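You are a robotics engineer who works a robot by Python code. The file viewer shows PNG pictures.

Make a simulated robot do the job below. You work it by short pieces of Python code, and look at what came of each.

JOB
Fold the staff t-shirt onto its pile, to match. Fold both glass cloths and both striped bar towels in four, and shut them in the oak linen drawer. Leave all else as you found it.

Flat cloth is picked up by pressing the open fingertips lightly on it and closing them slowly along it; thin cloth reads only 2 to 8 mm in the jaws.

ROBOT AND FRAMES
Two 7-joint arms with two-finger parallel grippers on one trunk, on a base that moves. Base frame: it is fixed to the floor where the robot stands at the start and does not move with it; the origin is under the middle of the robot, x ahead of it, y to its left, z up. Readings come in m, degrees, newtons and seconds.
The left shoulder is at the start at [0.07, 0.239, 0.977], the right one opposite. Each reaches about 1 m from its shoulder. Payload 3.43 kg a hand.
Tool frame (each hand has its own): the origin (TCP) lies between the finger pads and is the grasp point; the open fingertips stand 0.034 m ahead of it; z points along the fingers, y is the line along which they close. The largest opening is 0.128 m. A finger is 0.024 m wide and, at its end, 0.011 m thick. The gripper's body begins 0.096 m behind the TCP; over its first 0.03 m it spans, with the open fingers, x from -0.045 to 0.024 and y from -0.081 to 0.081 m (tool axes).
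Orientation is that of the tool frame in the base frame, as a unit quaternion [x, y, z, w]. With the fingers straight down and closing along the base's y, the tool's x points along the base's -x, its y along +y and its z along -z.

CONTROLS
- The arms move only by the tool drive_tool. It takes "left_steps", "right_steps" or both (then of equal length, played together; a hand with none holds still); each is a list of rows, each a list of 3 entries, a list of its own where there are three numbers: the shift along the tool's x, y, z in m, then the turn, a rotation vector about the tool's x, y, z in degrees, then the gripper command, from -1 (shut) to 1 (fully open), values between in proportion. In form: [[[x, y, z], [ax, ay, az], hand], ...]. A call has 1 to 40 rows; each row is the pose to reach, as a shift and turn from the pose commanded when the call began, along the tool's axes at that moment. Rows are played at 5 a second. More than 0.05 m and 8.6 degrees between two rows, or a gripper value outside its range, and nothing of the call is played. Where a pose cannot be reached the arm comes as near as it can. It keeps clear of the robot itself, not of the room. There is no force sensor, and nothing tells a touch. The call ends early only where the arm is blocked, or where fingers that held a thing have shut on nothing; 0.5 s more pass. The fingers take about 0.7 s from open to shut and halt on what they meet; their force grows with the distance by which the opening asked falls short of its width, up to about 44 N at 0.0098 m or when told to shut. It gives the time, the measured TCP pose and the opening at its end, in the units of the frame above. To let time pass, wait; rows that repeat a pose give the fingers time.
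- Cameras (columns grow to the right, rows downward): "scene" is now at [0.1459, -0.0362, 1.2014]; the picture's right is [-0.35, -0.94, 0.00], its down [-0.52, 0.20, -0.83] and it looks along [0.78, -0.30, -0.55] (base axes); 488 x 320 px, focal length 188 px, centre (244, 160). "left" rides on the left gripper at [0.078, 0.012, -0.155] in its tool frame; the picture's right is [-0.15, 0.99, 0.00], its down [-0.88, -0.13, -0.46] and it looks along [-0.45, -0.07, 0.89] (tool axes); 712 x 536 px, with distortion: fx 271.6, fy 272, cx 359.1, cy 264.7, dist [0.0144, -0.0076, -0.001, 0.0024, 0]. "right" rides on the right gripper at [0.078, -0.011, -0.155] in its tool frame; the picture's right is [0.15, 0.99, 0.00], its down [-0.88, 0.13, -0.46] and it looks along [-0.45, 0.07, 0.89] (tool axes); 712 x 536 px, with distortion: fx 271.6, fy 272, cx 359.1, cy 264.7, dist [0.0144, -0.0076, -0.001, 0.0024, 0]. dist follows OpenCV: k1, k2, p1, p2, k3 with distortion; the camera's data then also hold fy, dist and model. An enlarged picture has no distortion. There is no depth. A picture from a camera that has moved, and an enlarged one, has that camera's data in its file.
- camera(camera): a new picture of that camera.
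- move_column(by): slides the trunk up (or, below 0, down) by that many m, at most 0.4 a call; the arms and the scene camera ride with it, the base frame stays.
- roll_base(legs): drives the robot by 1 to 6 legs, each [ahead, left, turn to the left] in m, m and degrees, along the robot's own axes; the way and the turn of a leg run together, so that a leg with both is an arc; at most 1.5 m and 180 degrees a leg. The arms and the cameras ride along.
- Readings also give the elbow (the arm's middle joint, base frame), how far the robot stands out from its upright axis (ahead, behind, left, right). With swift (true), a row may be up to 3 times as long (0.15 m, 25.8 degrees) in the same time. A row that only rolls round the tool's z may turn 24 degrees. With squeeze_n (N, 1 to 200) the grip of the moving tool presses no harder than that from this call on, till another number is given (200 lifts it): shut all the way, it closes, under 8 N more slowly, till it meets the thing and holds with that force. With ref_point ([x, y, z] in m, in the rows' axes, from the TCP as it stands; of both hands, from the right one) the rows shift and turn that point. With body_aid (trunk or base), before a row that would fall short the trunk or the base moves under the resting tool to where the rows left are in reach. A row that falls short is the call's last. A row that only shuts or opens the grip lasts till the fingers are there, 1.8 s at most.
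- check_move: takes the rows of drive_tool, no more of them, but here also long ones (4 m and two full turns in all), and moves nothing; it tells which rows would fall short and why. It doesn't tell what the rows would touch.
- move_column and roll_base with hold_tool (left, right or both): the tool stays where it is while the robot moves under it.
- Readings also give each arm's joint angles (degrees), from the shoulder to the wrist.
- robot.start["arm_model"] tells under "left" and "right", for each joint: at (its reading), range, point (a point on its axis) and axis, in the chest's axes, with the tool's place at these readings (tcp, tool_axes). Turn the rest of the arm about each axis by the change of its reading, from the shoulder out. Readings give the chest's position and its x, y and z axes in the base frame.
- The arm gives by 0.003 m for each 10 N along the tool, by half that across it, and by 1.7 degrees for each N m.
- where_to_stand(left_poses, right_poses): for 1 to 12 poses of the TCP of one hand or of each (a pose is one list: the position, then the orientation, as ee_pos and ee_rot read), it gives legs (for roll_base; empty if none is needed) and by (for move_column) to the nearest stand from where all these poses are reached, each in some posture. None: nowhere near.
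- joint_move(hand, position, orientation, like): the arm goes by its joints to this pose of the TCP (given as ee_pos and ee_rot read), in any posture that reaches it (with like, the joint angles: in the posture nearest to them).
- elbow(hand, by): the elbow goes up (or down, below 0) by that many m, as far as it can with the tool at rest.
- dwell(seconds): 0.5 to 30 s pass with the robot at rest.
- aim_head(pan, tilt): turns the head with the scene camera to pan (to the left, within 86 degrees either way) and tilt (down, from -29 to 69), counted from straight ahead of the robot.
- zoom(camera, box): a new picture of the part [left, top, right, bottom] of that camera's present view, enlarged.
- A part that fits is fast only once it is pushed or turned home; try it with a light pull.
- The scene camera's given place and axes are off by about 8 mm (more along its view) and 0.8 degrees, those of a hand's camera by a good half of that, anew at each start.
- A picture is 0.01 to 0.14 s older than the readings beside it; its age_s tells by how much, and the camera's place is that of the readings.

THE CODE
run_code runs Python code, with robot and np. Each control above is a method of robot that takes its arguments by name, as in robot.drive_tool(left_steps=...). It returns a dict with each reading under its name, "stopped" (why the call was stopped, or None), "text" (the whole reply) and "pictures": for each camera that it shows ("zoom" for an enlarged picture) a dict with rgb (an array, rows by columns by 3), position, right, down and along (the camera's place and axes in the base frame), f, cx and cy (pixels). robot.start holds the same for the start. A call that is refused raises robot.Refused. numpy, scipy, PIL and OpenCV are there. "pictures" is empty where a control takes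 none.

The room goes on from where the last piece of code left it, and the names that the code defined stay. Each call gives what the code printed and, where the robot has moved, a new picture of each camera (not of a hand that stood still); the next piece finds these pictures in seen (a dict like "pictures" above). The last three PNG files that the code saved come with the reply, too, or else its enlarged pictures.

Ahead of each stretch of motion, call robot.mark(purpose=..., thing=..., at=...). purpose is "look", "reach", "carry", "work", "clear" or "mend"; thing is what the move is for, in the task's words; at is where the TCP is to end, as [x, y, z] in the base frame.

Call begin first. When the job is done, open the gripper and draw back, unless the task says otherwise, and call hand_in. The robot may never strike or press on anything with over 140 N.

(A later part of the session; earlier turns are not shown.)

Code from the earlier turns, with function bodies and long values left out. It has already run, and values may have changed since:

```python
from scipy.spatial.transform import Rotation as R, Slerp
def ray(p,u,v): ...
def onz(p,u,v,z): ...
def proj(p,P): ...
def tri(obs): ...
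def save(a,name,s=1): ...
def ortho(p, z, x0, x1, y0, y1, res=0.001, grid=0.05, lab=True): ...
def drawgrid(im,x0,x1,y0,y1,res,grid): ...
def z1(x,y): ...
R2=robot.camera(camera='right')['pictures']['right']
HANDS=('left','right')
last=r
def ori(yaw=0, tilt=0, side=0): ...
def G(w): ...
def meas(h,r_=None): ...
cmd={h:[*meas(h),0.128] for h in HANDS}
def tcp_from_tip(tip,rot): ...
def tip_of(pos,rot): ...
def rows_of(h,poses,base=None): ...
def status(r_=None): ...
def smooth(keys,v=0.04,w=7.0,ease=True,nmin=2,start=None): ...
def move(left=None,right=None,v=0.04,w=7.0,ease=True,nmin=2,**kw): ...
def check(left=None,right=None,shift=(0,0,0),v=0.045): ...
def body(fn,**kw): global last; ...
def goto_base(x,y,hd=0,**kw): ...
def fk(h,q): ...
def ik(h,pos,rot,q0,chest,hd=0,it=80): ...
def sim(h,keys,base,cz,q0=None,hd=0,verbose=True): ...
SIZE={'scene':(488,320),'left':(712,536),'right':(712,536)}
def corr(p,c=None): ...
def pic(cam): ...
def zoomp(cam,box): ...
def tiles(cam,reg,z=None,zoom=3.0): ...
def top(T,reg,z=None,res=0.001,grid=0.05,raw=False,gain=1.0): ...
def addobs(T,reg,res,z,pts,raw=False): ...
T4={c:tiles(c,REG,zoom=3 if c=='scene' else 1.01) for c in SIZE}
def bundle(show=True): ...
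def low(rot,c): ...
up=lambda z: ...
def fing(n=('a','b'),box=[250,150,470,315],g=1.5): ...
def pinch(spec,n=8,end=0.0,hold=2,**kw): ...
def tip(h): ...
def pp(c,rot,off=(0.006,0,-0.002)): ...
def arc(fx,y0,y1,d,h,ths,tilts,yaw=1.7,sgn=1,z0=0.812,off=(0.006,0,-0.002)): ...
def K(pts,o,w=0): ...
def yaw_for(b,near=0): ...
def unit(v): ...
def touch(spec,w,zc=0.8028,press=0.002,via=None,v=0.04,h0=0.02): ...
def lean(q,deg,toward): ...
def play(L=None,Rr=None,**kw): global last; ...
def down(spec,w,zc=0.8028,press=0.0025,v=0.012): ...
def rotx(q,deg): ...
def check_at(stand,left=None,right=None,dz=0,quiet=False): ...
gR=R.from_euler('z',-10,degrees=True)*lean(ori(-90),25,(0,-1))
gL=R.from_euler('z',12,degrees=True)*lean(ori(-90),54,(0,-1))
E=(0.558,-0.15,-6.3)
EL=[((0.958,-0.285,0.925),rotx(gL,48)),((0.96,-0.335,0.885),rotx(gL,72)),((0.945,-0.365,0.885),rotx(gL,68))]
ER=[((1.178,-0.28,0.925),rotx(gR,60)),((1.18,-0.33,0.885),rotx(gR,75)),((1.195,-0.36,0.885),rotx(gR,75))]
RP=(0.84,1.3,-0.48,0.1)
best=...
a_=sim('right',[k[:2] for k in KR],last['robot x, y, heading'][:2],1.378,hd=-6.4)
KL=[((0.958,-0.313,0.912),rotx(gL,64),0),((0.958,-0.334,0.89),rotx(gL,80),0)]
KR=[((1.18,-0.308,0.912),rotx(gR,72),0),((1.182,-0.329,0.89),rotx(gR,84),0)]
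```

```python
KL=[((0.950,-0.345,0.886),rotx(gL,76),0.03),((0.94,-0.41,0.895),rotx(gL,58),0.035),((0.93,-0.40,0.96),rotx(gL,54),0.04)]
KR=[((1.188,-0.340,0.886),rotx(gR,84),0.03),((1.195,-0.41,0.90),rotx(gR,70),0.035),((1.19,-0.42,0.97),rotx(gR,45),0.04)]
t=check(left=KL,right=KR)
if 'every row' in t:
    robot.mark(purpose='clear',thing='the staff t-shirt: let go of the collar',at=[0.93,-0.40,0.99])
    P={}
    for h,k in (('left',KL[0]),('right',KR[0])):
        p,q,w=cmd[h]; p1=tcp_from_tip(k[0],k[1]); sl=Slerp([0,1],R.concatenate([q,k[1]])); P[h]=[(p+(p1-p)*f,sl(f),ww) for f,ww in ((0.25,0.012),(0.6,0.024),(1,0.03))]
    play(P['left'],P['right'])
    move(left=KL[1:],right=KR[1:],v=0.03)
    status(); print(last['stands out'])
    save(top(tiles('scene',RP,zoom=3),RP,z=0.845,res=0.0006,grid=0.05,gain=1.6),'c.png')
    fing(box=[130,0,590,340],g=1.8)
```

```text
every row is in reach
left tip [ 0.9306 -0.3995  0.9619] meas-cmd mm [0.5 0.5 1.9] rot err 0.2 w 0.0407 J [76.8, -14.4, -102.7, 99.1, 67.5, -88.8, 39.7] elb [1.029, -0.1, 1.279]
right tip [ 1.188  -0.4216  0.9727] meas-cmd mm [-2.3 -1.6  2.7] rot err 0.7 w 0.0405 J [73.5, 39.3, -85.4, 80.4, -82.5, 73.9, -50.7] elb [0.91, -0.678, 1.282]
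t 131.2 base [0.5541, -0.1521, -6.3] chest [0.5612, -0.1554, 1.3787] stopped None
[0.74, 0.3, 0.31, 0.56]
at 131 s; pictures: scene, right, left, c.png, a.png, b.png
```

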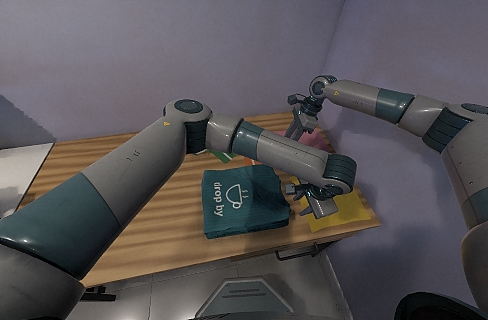

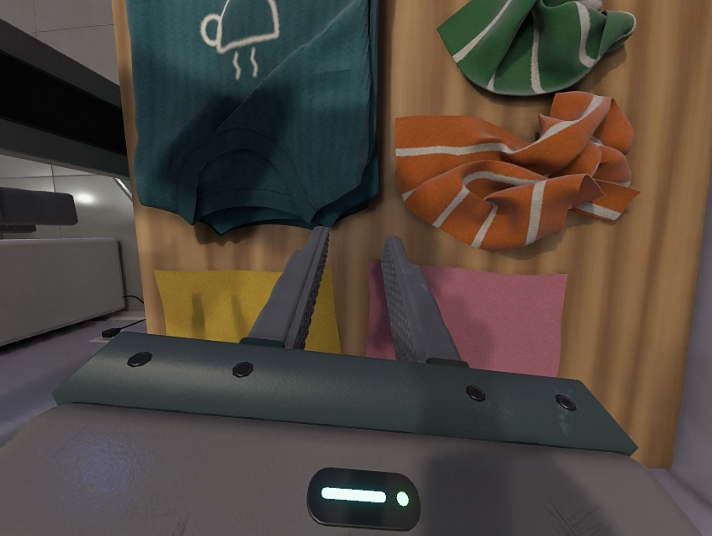

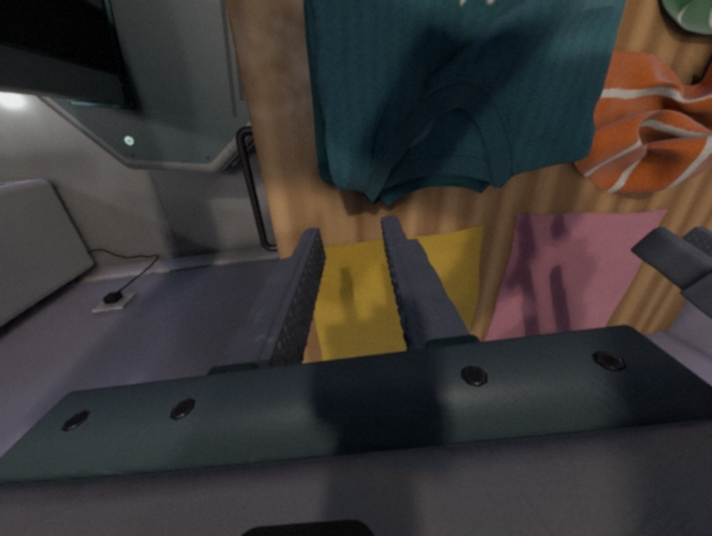

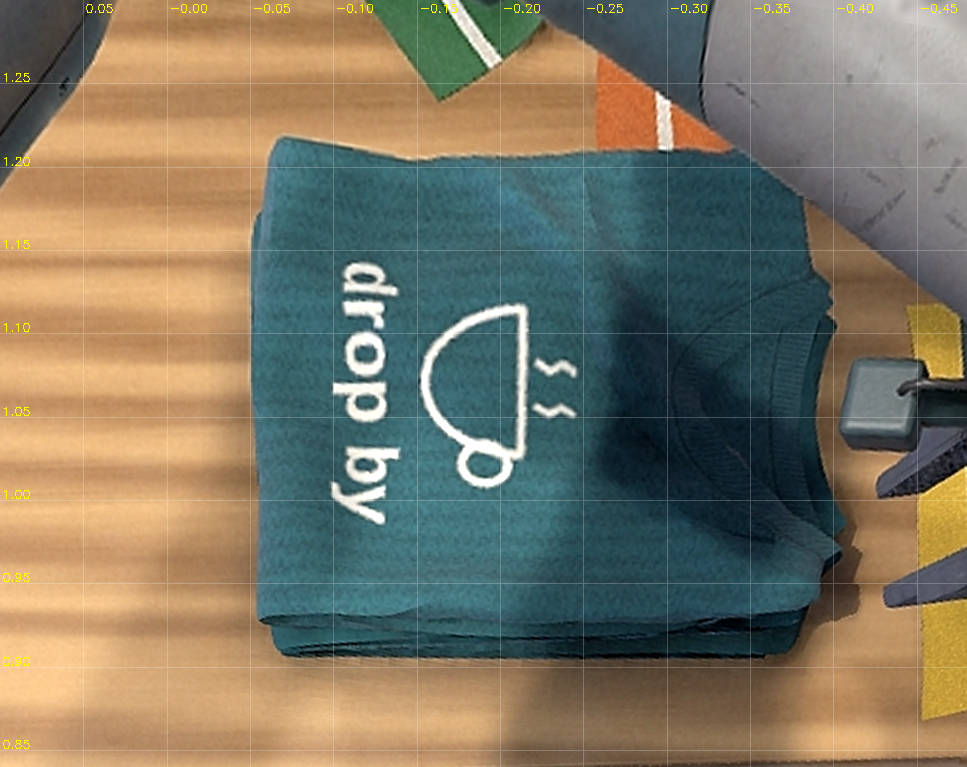

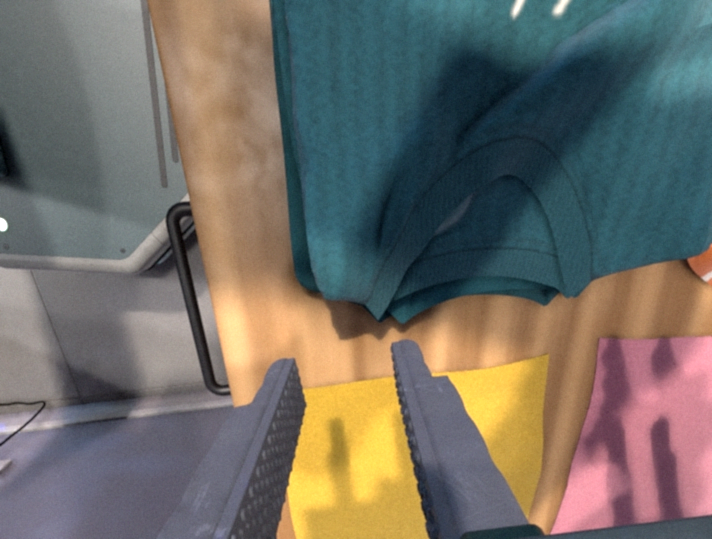

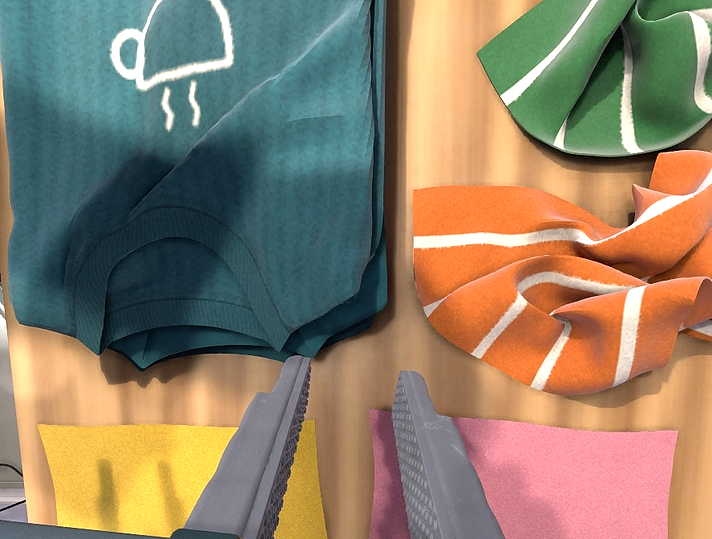

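```python
RG=(0.84,1.52,-0.78,-0.38)
save(np.hstack([top(T4['scene'],RG,z=0.802,res=0.0008,grid=0.05,gain=1.3),top(tiles('right',RG,zoom=1.5),RG,z=0.802,res=0.0008,grid=0.05,gain=1.5),top(tiles('left',RG,zoom=1.5),RG,z=0.802,res=0.0008,grid=0.05,gain=1.5)]),'a.png')
R2['cam']='right'; print('appliance corner',onz(corr(R2),345,38,0),onz(corr(R2),262,30,0))
o180=ori(-178)
qL=[75,30,-98,80,85,-75,-60]; qR=[75,35,-105,95,-100,65,20]
for nm,(pl,pr),stands in (('yellow',((1.128,-0.495),(0.897,-0.505)),[((0.56,-0.07,-38),1.378),((0.52,-0.06,-38),1.28),((0.5,-0.06,-32),1.25),((0.55,-0.04,-45),1.28)]),
                          ('pink',((1.44,-0.497),(1.205,-0.482)),[((0.69,-0.2,-42),1.28),((0.68,-0.2,-45),1.25),((0.70,-0.16,-48),1.22),((0.72,-0.2,-38),1.25)])):
    for S,cz in stands:
        print(nm,S,cz)
        sim('left',[((*pl,0.80),o180)],S[:2],cz,qL,hd=S[2]); sim('right',[((*pr,0.80),o180)],S[:2],cz,qR,hd=S[2])
```

```text
appliance corner [ 0.0246 -0.4529  0.    ] [ 0.0452 -0.7712  0.    ]
yellow (0.56, -0.07, -38) 1.378
left [ 1.128 -0.495  0.8  ] err 0.000 [ 67.  -0. -99.  40.  81. -67. -96.] elb [ 1.05 -0.19  1.21]
right [ 0.897 -0.505  0.8  ] err 0.000 [  68.   29. -108.   96. -114.   65.   36.] elb [ 0.64 -0.67  1.23]
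yellow (0.52, -0.06, -38) 1.28
left [ 1.128 -0.495  0.8  ] err 0.000 [ 75.   2. -97.  43.  85. -74. -97.] elb [ 1.04 -0.18  1.17]
right [ 0.897 -0.505  0.8  ] err 0.000 [  77.   28. -105.   98. -105.   71.   34.] elb [ 0.62 -0.67  1.19]
yellow (0.5, -0.06, -32) 1.25
left [ 1.128 -0.495  0.8  ] err 0.000 [  76.  -12.  -95.   21.   87.  -77. -112.] elb [ 0.96 -0.21  1.15]
right [ 0.897 -0.505  0.8  ] err 0.000 [  80.   35. -105.  102. -103.   72.   37.] elb [ 0.63 -0.68  1.18]
yellow (0.55, -0.04, -45) 1.28
left [ 1.128 -0.495  0.8  ] err 0.000 [ 75.  12. -97.  56.  84. -74. -87.] elb [ 1.1  -0.17  1.17]
right [ 0.897 -0.505  0.8  ] err 0.000 [  77.   24. -106.   96. -104.   71.   29.] elb [ 0.61 -0.64  1.19]
pink (0.69, -0.2, -42) 1.28
left [ 1.44  -0.497  0.8  ] err 0.000 [  75.   26.  -96.   53.   87.  -72. -108.] elb [ 1.3  -0.21  1.18]
right [ 1.205 -0.482  0.8  ] err 0.000 [  75.   -4. -103.   73. -101.   74.   36.] elb [ 0.93 -0.65  1.17]
pink (0.68, -0.2, -45) 1.25
left [ 1.44  -0.497  0.8  ] err 0.000 [  77.   32.  -96.   58.   88.  -74. -106.] elb [ 1.31 -0.2   1.17]
right [ 1.205 -0.482  0.8  ] err 0.000 [  77.   -8. -102.   69.  -98.   76.   33.] elb [ 0.92 -0.64  1.15]
pink (0.7, -0.16, -48) 1.22
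left [ 1.44  -0.497  0.8  ] err 0.000 [  80.   33.  -96.   61.   88.  -76. -102.] elb [ 1.33 -0.19  1.15]
right [ 1.205 -0.482  0.8  ] err 0.000 [  81.   -6. -101.   72.  -96.   77.   30.] elb [ 0.91 -0.63  1.15]
pink (0.72, -0.2, -38) 1.25
left [ 1.44  -0.497  0.8  ] err 0.000 [  78.   23.  -97.   58.   86.  -75. -103.] elb [ 1.32 -0.19  1.16]
right [ 1.205 -0.482  0.8  ] err 0.000 [  79.    5. -103.   87. -101.   75.   45.] elb [ 0.96 -0.7   1.16]
at 131 s; pictures: a.png
```

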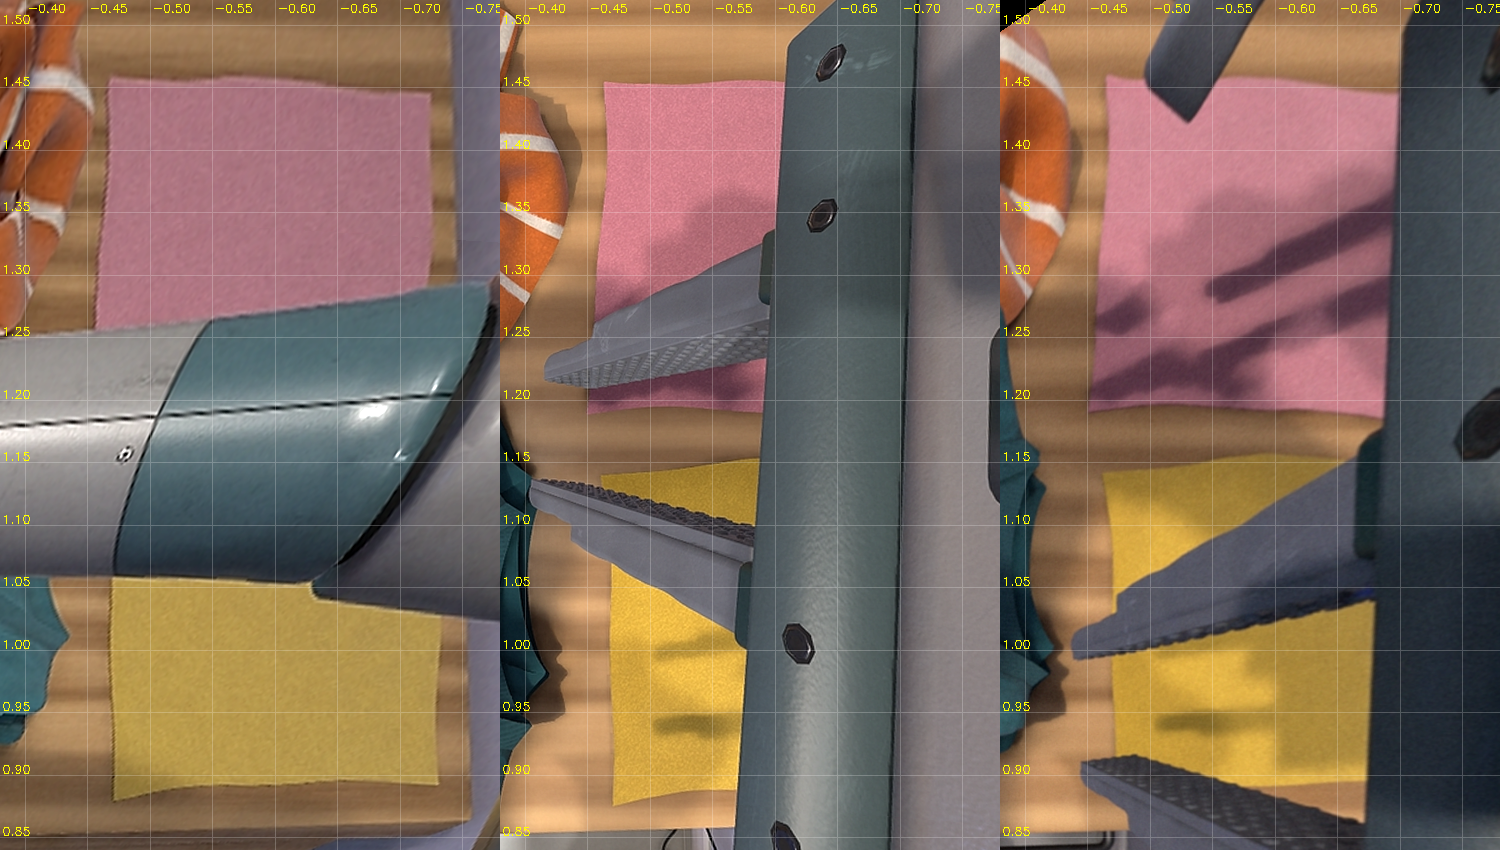

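```python
def carry_pose(stand,p,q,dz=0):
    """pose (world, now) that becomes p,q once the base is at stand and the trunk has moved by dz"""
    bx,by,bh=last['robot x, y, heading']; Rb=R.from_euler('z',bh-stand[2],degrees=True)
    return Rb.apply(np.array(p,float)-[stand[0],stand[1],dz])+[bx,by,0],Rb*q
SY=(0.55,-0.04,-45)
oY=ori(-178)
pL,qL_=carry_pose(SY,(1.125,-0.485,0.925),oY,-0.1); pR,qR_=carry_pose(SY,(0.897,-0.49,0.925),oY,-0.1)
KL=[((1.0,-0.15,1.0),ori(-100),0.036),((1.17,-0.07,1.02),ori(-125),0.036),(pL,qL_,0.036)]
KR=[((1.18,-0.40,1.0),ori(-115),0.036),((1.14,-0.34,1.02),ori(-130),0.036),(pR,qR_,0.036)]
t=check(left=KL,right=KR); print(pL,pR)
_=sim('right',[k[:2] for k in KR],last['robot x, y, heading'][:2],1.378,hd=-6.3)
if 'every row' in t:
    robot.mark(purpose='reach',thing='the yellow glass cloth: two corners',at=[0.897,-0.5,0.84])
    move(left=KL,right=KR)
    status(); print(last['stands out'])
```

```text
every row is in reach
[ 1.2811 -0.1399  1.025 ] [ 1.1063 -0.2863  1.025 ]
right [ 1.18 -0.4   1.  ] err 0.000 [ 82.  32. -94.  90. -97.  81. -13.] elb [ 0.95 -0.64  1.32]
right [ 1.14 -0.34  1.02] err 0.000 [ 83.  30. -94.  99. -97.  83.  14.] elb [ 0.96 -0.63  1.33]
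right [ 1.106 -0.286  1.025] err 0.000 [ 84.  25. -95. 104. -97.  84.  33.] elb [ 0.98 -0.6   1.33]
left tip [ 1.2804 -0.1388  1.0272] meas-cmd mm [-0.7  1.2  2.2] rot err 0.2 w 0.0377 J [88.4, 17.4, -100.0, 70.6, 91.9, -79.4, -79.8] elb [1.077, 0.131, 1.361]
right tip [ 1.1031 -0.2881  1.0271] meas-cmd mm [-3.5 -1.9  2.1] rot err 0.5 w 0.0375 J [83.3, 26.7, -93.3, 106.9, -98.2, 85.5, 33.7] elb [0.974, -0.602, 1.33]
t 136.2 base [0.5541, -0.1521, -6.3] chest [0.5623, -0.153, 1.3775] stopped None
[0.8, 0.3, 0.42, 0.47]
at 136 s; pictures: scene, right, left
```

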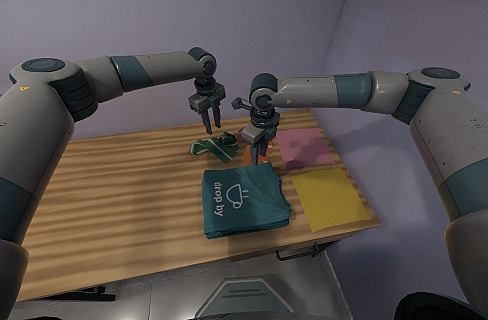

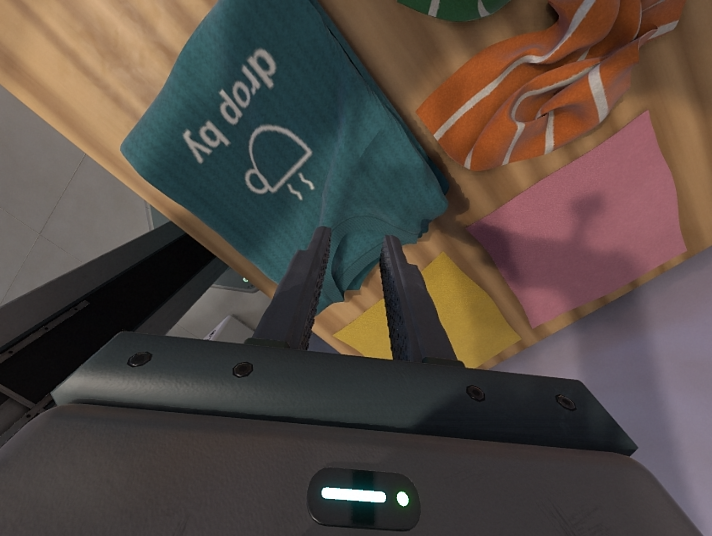

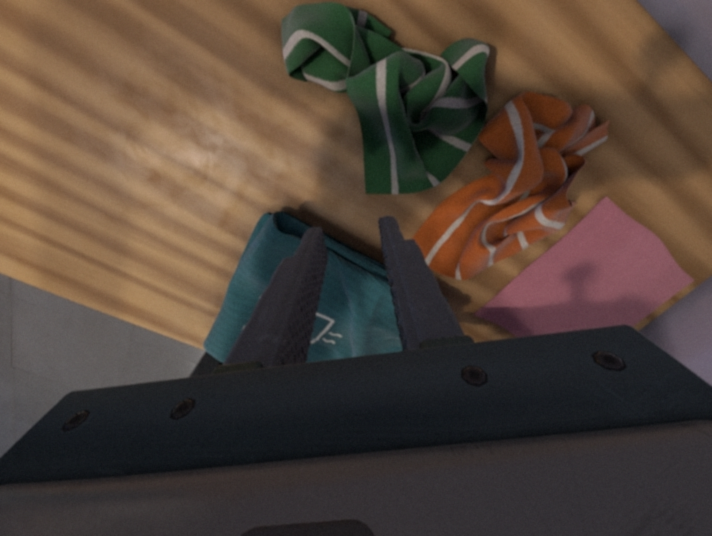

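```python
RT=(1.18,1.6,-0.5,0.08)
TT={c:tiles(c,RT,z=0.82,zoom=3) for c in SIZE}
goto_base(*SY)
print(last['stands out'])
body(robot.move_column,by=-0.10)
status()
cL=np.array([1.1275,-0.4615-0.031,0]); cR=np.array([0.895,-0.470-0.031,0])
t=check(left=[(cL+up(0.85),oY,0.036),(cL+up(0.80),oY,0.036)],right=[(cR+up(0.85),oY,0.036),(cR+up(0.80),oY,0.036)])
if 'every row' in t:
    move(left=[(cL+up(0.845),oY,0.036)],right=[(cR+up(0.845),oY,0.036)],v=0.03)
    status(); print(last['stands out'])
    RC=(0.84,1.2,-0.6,-0.4)
    save(np.hstack([top(tiles(c,RC,zoom=1.5 if c!='scene' else 4),RC,z=0.802,res=0.0005,grid=0.02,gain=1.5) for c in ('left','right','scene')]),'a.png')
```

```text
[0.8, 0.3, 0.42, 0.47]
left tip [ 1.123  -0.4862  0.9279] meas-cmd mm [0.2 1.3 2.2] rot err 0.2 w 0.0377 J [88.8, 17.4, -100.4, 70.7, 92.3, -79.1, -79.8] elb [1.135, -0.149, 1.262]
right tip [ 0.8913 -0.4908  0.9283] meas-cmd mm [-3.9  0.7  2.1] rot err 0.5 w 0.0375 J [83.4, 26.7, -93.1, 106.9, -98.0, 85.6, 33.6] elb [0.593, -0.654, 1.229]
t 140.5 base [0.5539, -0.041, -45.1] chest [0.5559, -0.0446, 1.2762] stopped None
every row is in reach
left tip [ 1.1277 -0.4914  0.8458] meas-cmd mm [0.4 1.  0.8] rot err 0.5 w 0.0377 J [81.6, 14.8, -100.9, 63.5, 88.5, -74.7, -82.8] elb [1.121, -0.162, 1.209]
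right tip [ 0.8919 -0.5004  0.8458] meas-cmd mm [-3.3  0.7  0.8] rot err 0.4 w 0.0375 J [76.7, 26.2, -96.4, 102.0, -104.9, 80.4, 30.7] elb [0.59, -0.646, 1.181]
t 142.0 base [0.5539, -0.041, -45.1] chest [0.5562, -0.045, 1.2762] stopped None
[0.81, 0.3, 0.4, 0.47]
at 142 s; pictures: scene, right, left, a.png
```

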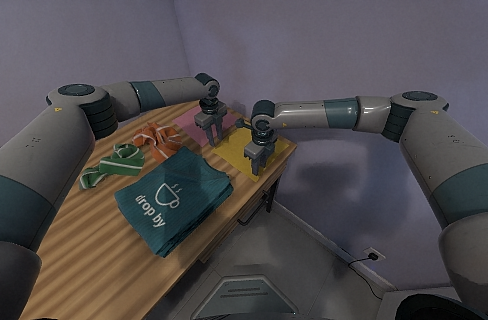

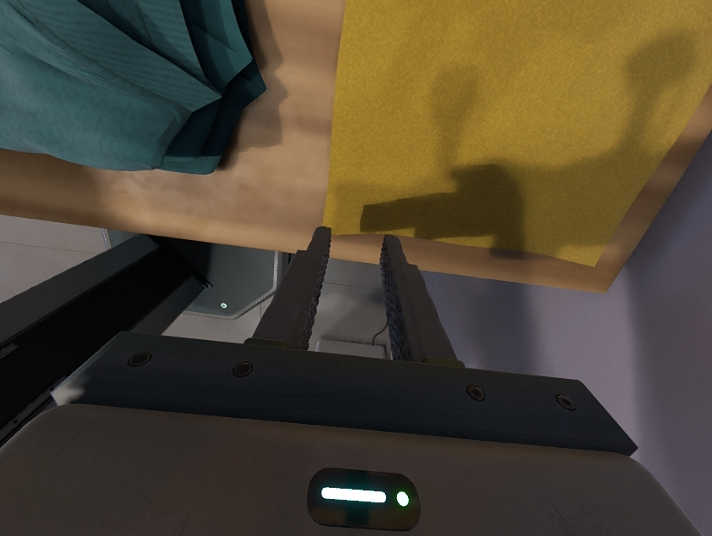

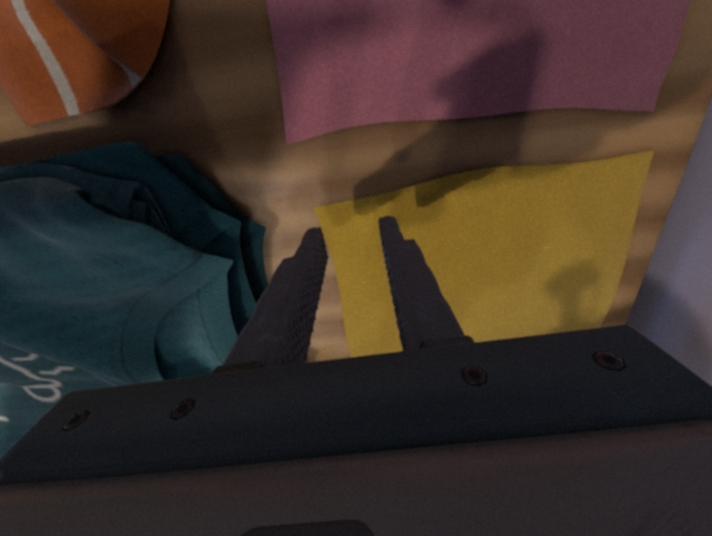

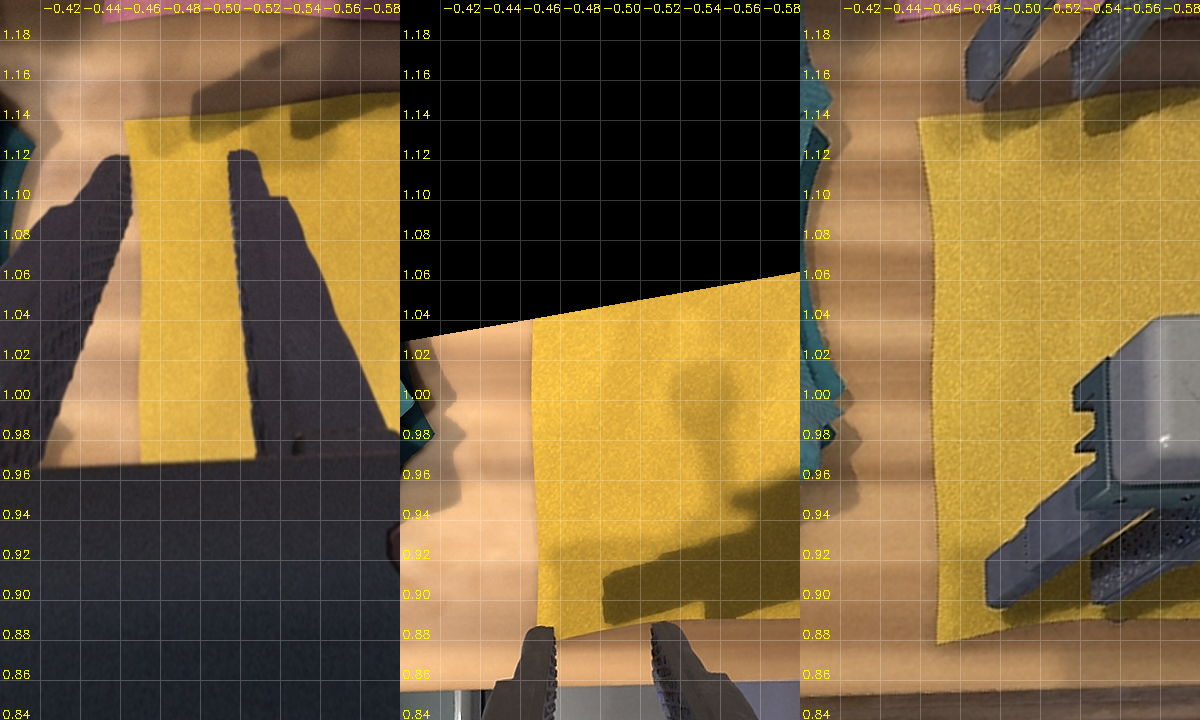

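```python
cL=np.array([1.127,-0.4955,0]); cR=np.array([0.906,-0.501,0])
down({'left':(cL,oY),'right':(cR,oY)},0.036,zc=0.8017)
robot.mark(purpose='carry',thing='the yellow glass cloth: to the free part of the table',at=[0.95,0.1,0.9])
pinch({'left':(0,0,0),'right':(0,0,0)},n=7,hold=3)
print(last['left_gripper_width'],last['right_gripper_width'])
move(left=[((1.128,-0.50,0.85),oY,0)],right=[((0.905,-0.506,0.85),oY,0)],v=0.02)
status(); fing(box=[200,110,520,350],g=1.5)
```

```text
left give mm 2.5 tip [ 1.127  -0.4947  0.8017] w 0.0349
right give mm 2.5 tip [ 0.9034 -0.5005  0.8017] w 0.0346
0.0022 0.0022
left tip [ 1.1272 -0.499   0.8508] meas-cmd mm [-0.7  1.   0.8] rot err 0.2 w 0.0022 J [82.1, 13.7, -101.3, 62.0, 89.2, -74.6, -83.6] elb [1.116, -0.169, 1.213]
right tip [ 0.9022 -0.5056  0.8508] meas-cmd mm [-3.1  0.3  0.8] rot err 0.6 w 0.0022 J [77.4, 25.5, -96.5, 99.8, -103.8, 79.9, 28.7] elb [0.596, -0.645, 1.188]
t 167.2 base [0.5539, -0.041, -45.1] chest [0.5561, -0.045, 1.2781] stopped None
at 167 s; pictures: scene, right, left, a.png, b.png
```

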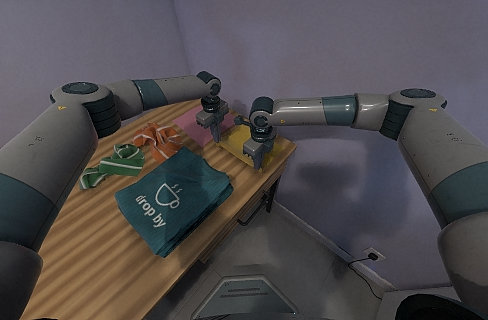

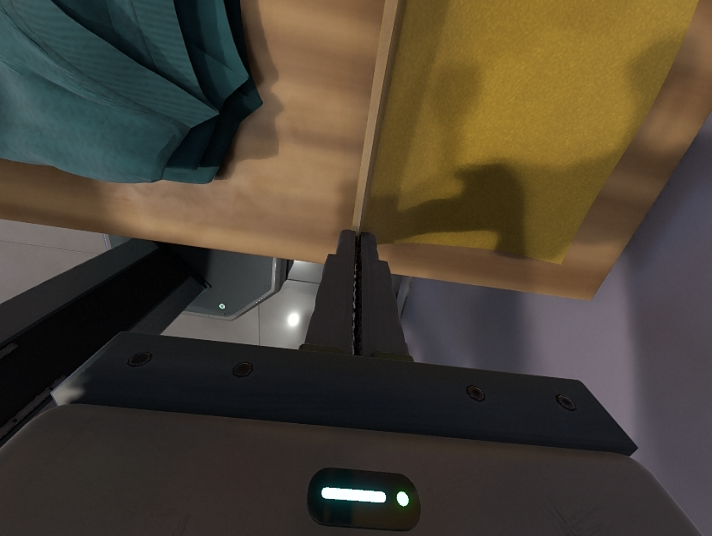

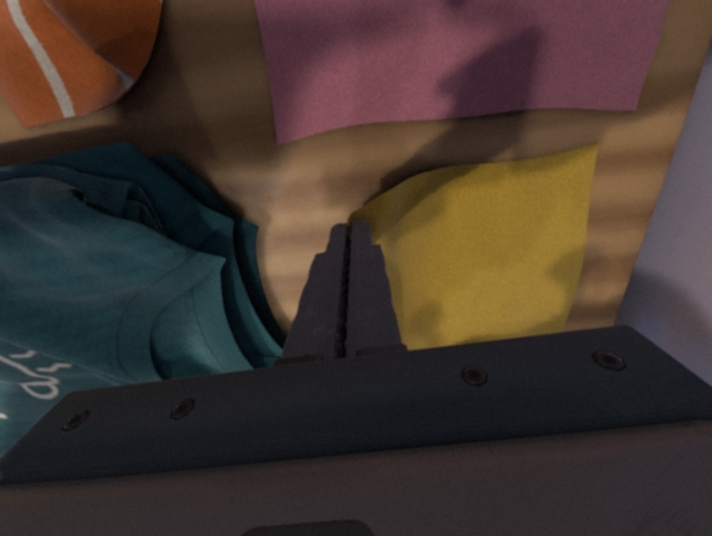

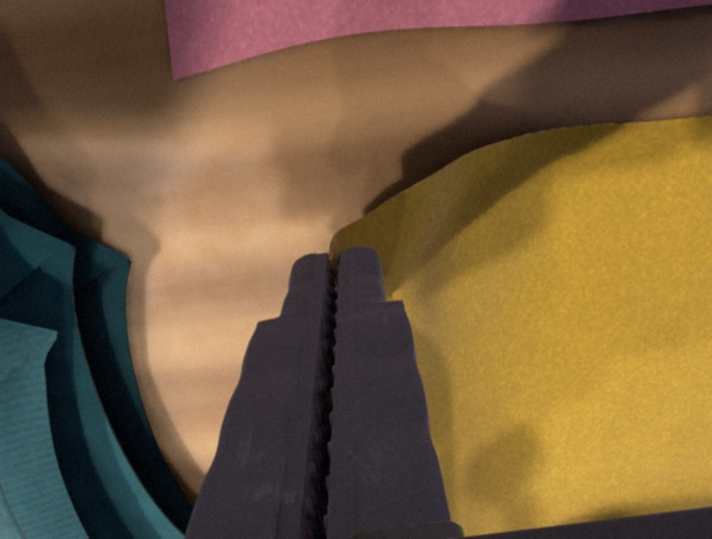

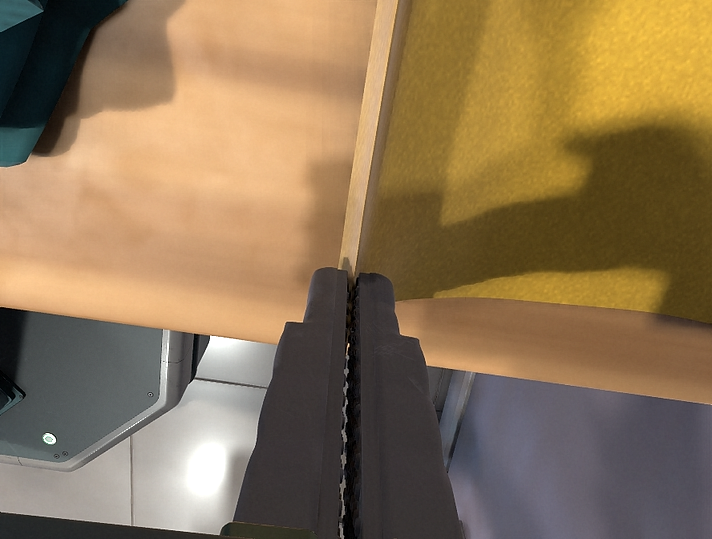

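```python
def pair(steps,n=4):
    """steps: list of (centre xyz, turn about z from the present pair in deg[, extra spacing]); rigid moves of both hands"""
    a_,b_=tip('left'),tip('right'); c0=(a_+b_)/2; KL=[];KR=[]; prev=(c0,0,0)
    for s in steps:
        s=tuple(s)+(0,)*(3-len(s)); m=n if abs(s[1]-prev[1])>6 else 1
        for i in range(1,m+1):
            f=i/m; c=np.array(prev[0])*(1-f)+np.array(s[0],float)*f; t=prev[1]*(1-f)+s[1]*f; ex=prev[2]*(1-f)+s[2]*f; Rz=R.from_euler('z',t,degrees=True)
            u=unit(a_-b_)*ex/2
            KL.append((c+Rz.apply(a_-c0+u),Rz*cmd['left'][1],cmd['left'][2])); KR.append((c+Rz.apply(b_-c0-u),Rz*cmd['right'][1],cmd['right'][2]))
        prev=s
    return dict(left=KL,right=KR)
def pair_now():
    a_,b_=tip_of(*meas('left')),tip_of(*meas('right')); d=a_-b_
    return (a_+b_)/2,np.degrees(np.arctan2(d[1],d[0])),np.linalg.norm(d)
c,a,s=pair_now(); print(c,a,s)
Kp=pair([((1.012,-0.52,0.97),0),((1.0,-0.49,1.115),0)])
t=check(**Kp)
if 'every row' in t:
    move(**Kp,v=0.035); print(last['time'],last['stands out'],last['right_elbow'])
    if min(last['left_gripper_width'],last['right_gripper_width'])>0.0008:
        goto_base(0.53,0.18,0); print(last['time'])
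        c,a,s=pair_now(); print(c,a,s)
        Kp=pair([((1.065,0.18,1.045),91.7-a)])
        t=check(**Kp)
        if 'every row' in t: move(**Kp,v=0.025,w=5)
        status(); print(pair_now())
        save(np.clip(zoomp('scene',[170,110,320,230])['rgb']*1.4,0,255),'a.png',2)
```

```text
[ 1.0147 -0.5023  0.8508] 1.6863857293688547 0.22509100859480033
every row is in reach
169.8 [0.8, 0.3, 0.41, 0.48] [0.587, -0.654, 1.339]
172.8
[1.1584 0.1808 1.1169] 46.75942847690464 0.22689231875844457
every row is in reach
left tip [1.0607 0.2907 1.0463] meas-cmd mm [-0.9 -0.5  1.5] rot err 0.4 w 0.0022 J [102.2, 31.8, -99.2, 114.0, 98.2, -83.1, -7.1] elb [0.971, 0.618, 1.353]
right tip [1.0658 0.0661 1.0452] meas-cmd mm [-2.5 -2.9  0. ] rot err 0.8 w 0.0022 J [90.6, 32.6, -84.3, 113.2, -87.2, 94.5, -11.7] elb [0.974, -0.263, 1.285]
t 175.7 base [0.5222, 0.1757, -0.0] chest [0.5319, 0.1809, 1.2772] stopped None
(array([1.0632, 0.1784, 1.0458]), np.float64(91.2983520801543), np.float64(0.2246892705456737))
at 176 s; pictures: scene, right, left, a.png
```

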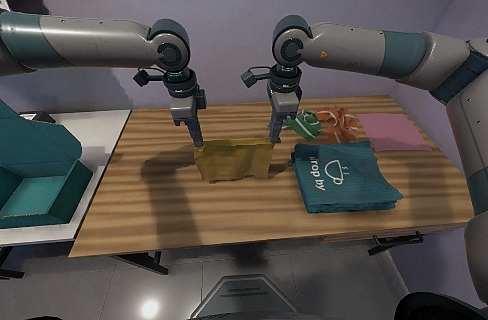

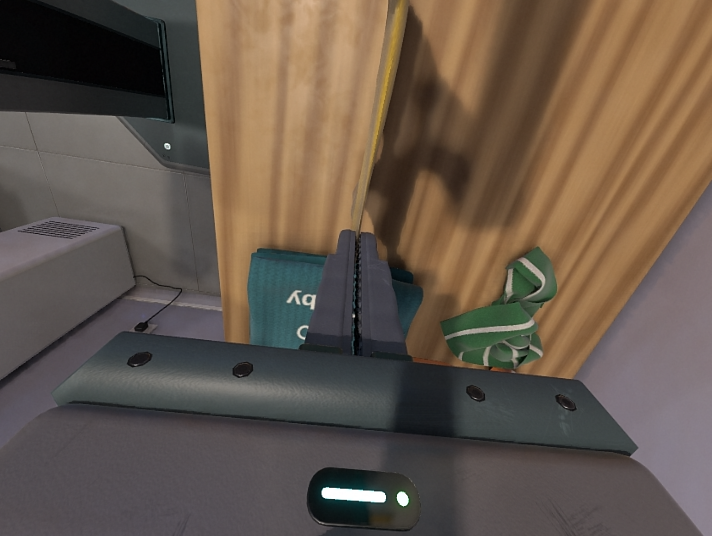

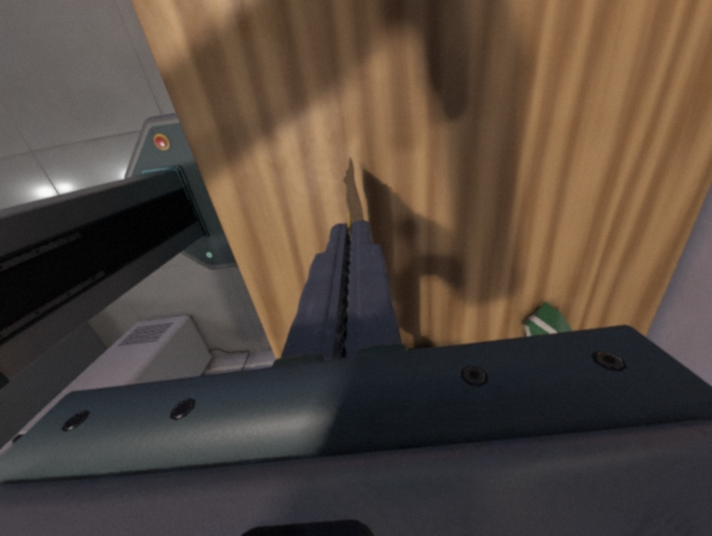

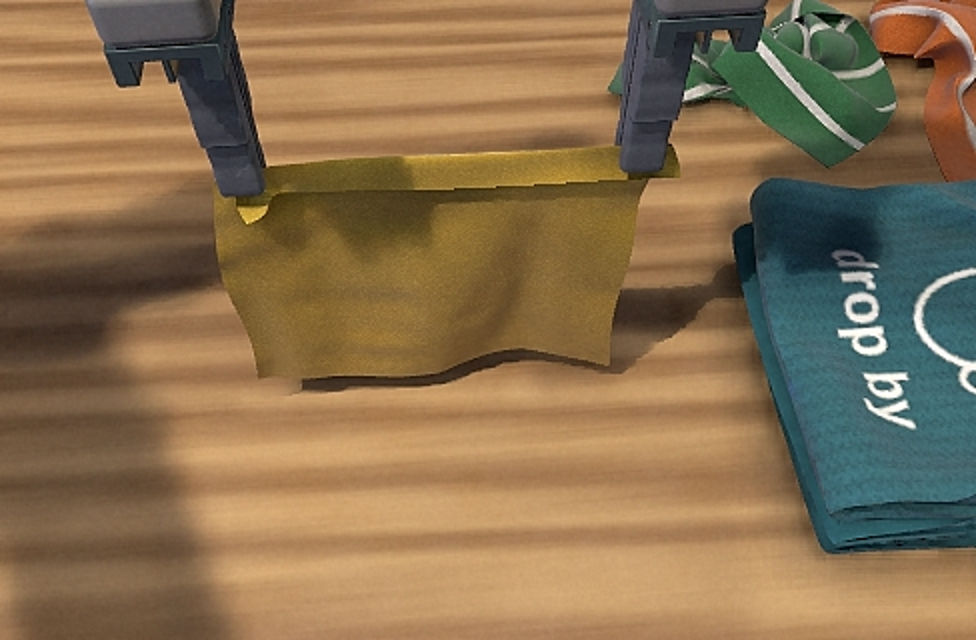

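```python
def onx(p,u,v,x):
    p=corr(p); d=ray(p,u,v); o=p['position']; return o+d*(x-o[0])/d[0]
Z=zoomp('scene',[170,110,320,230])
print(onx(Z,258/2,378/2,1.062),onx(Z,610/2,365/2,1.066),onx(Z,420/2,376/2,1.065))
robot.mark(purpose='work',thing='the yellow glass cloth: first fold',at=[1.11,0.18,0.87])
Kp=pair([((1.10,0.18,1.015),0),((1.16,0.182,0.955),0),((1.235,0.184,0.88),0)])
move(**Kp,v=0.022)
RF=(0.95,1.35,-0.02,0.38)
save(top(tiles('scene',RF,zoom=3),RF,z=0.802,res=0.0005,grid=0.02,gain=1.4),'a.png')
print(pair_now())
```

```text
[1.062  0.3237 0.8334] [1.066  0.0627 0.8208] [1.065  0.2057 0.8201]
(array([1.233 , 0.1827, 0.8812]), np.float64(91.51920159335089), np.float64(0.22219921554702476))
at 181 s; pictures: scene, right, left, a.png
```

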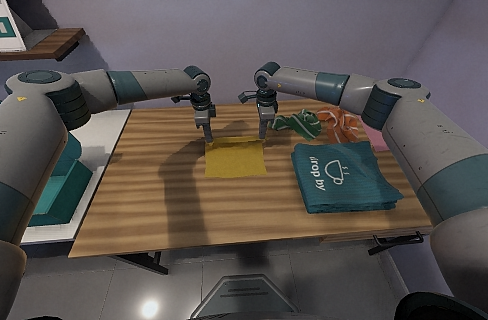

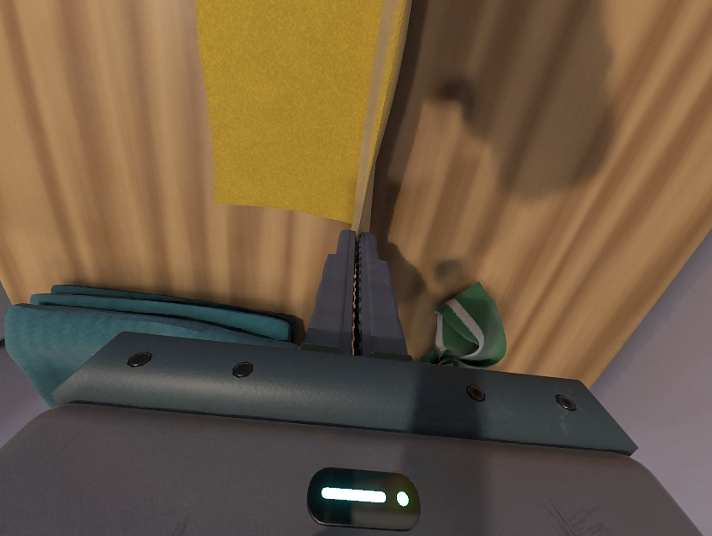

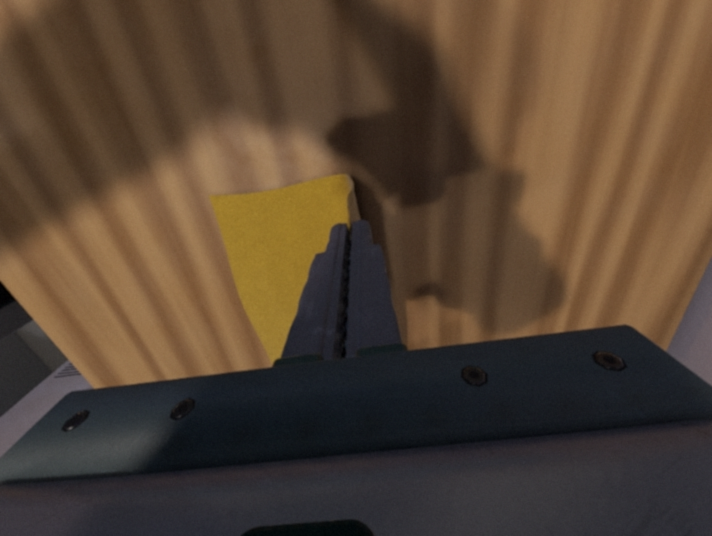

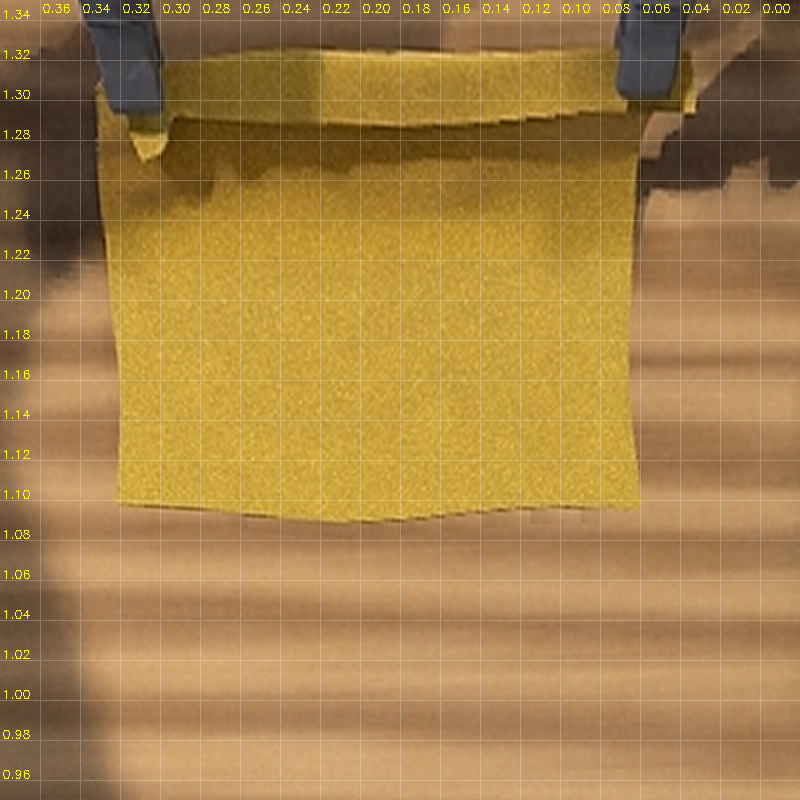

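```python
Kp=pair([((1.195,0.187,0.873),0),((1.149,0.190,0.835),0)])
move(**Kp,v=0.018)
save(top(tiles('scene',RF,zoom=3),RF,z=0.803,res=0.0005,grid=0.02,gain=1.4),'a.png')
print(pair_now()); fing(('b','c'),box=[200,90,520,330],g=1.5)
```

```text
(array([1.1473, 0.1887, 0.836 ]), np.float64(91.68655388290021), np.float64(0.22227027067616364))
at 183 s; pictures: scene, right, left, a.png, b.png, c.png
```

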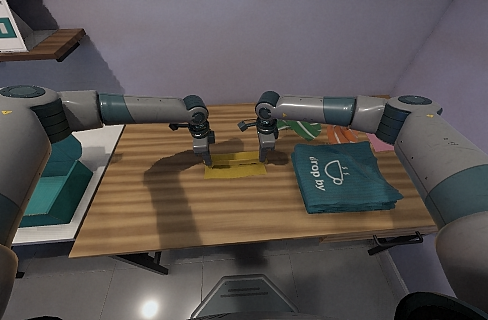

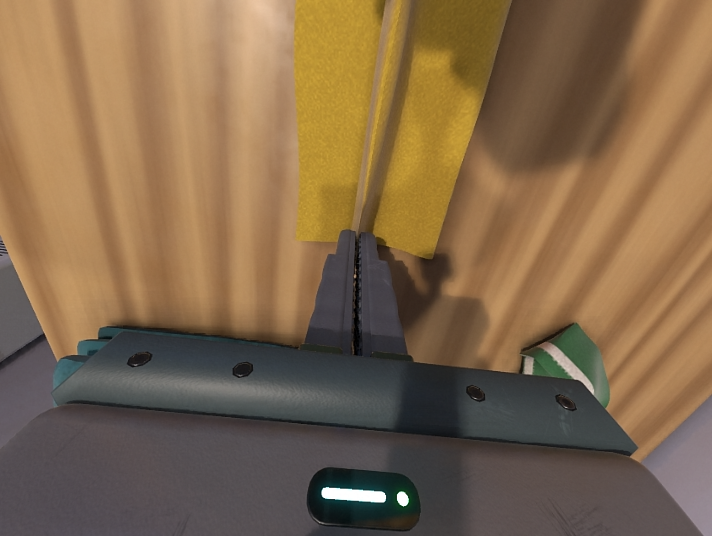

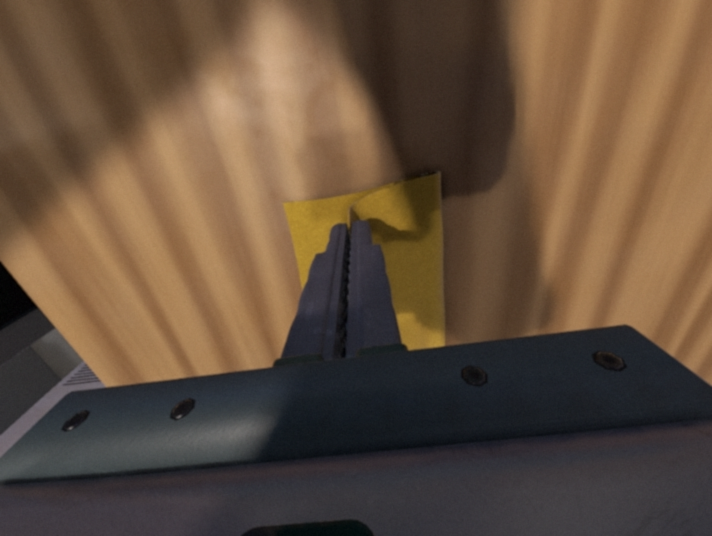

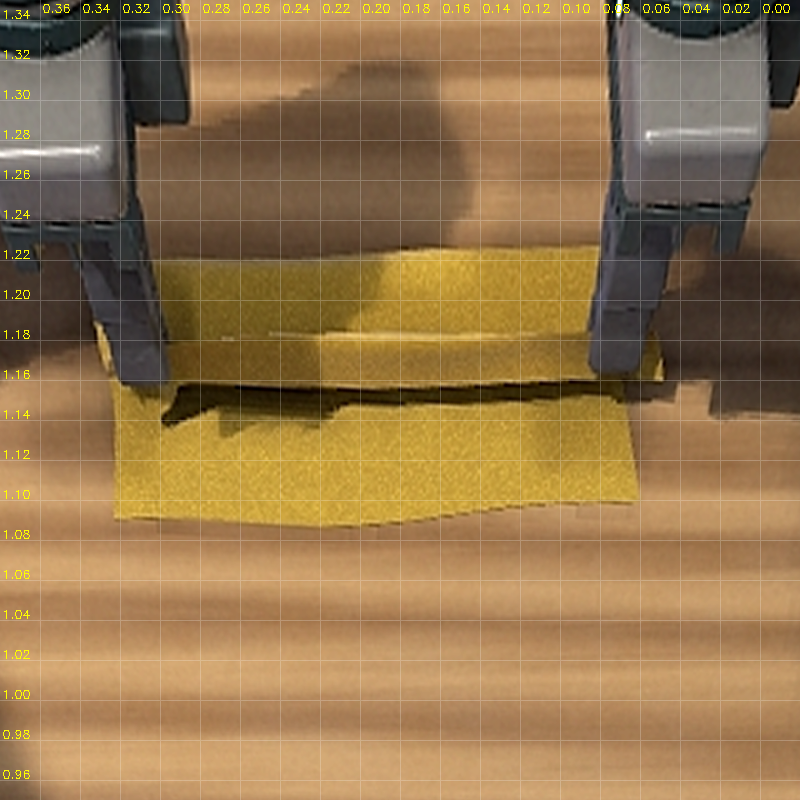

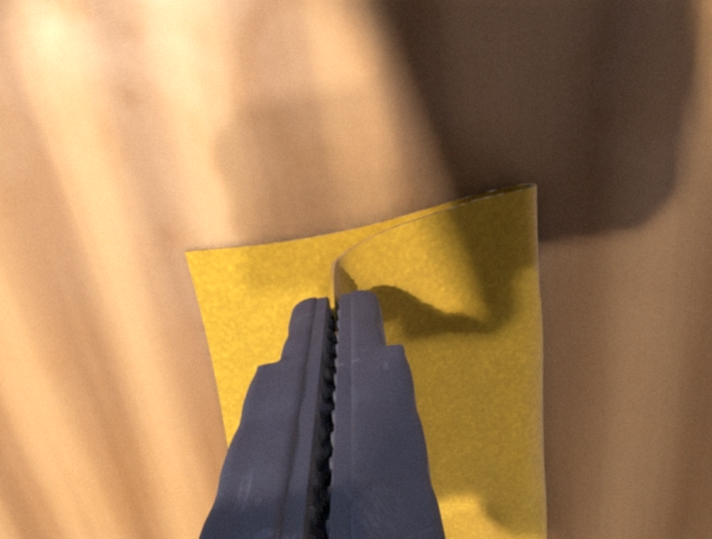

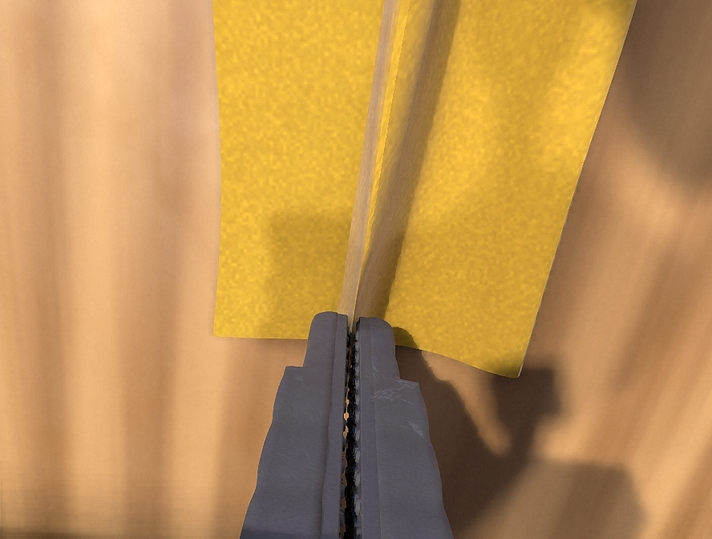

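```python
def release(shift,w=0.04,hands=HANDS,fr=((0.3,0.3),(0.7,0.7),(1,1))):
    P={}
    for h in hands:
        p,q,w0=cmd[h]; s=np.array(shift[h] if isinstance(shift,dict) else shift,float); P[h]=[(p+s*f,q,w*g) for f,g in fr]
    return P
robot.mark(purpose='clear',thing='the yellow glass cloth: let go',at=[1.13,0.19,0.97])
P=release((-0.02,0,0.002))
o=smooth({h:[(tip_of(*P[h][-1][:2])+[-0.004,0,0.10],cmd[h][1],0.036)] for h in HANDS},start={h:P[h][-1] for h in HANDS},v=0.035)
play(P['left']+o['left'],P['right']+o['right'])
save(top(tiles('scene',RF,zoom=3),RF,z=0.803,res=0.0005,grid=0.02,gain=1.4),'a.png')
fing(('b','c'),box=[200,90,520,330],g=1.5)
```

```text
at 185 s; pictures: scene, right, left, a.png, b.png, c.png
```

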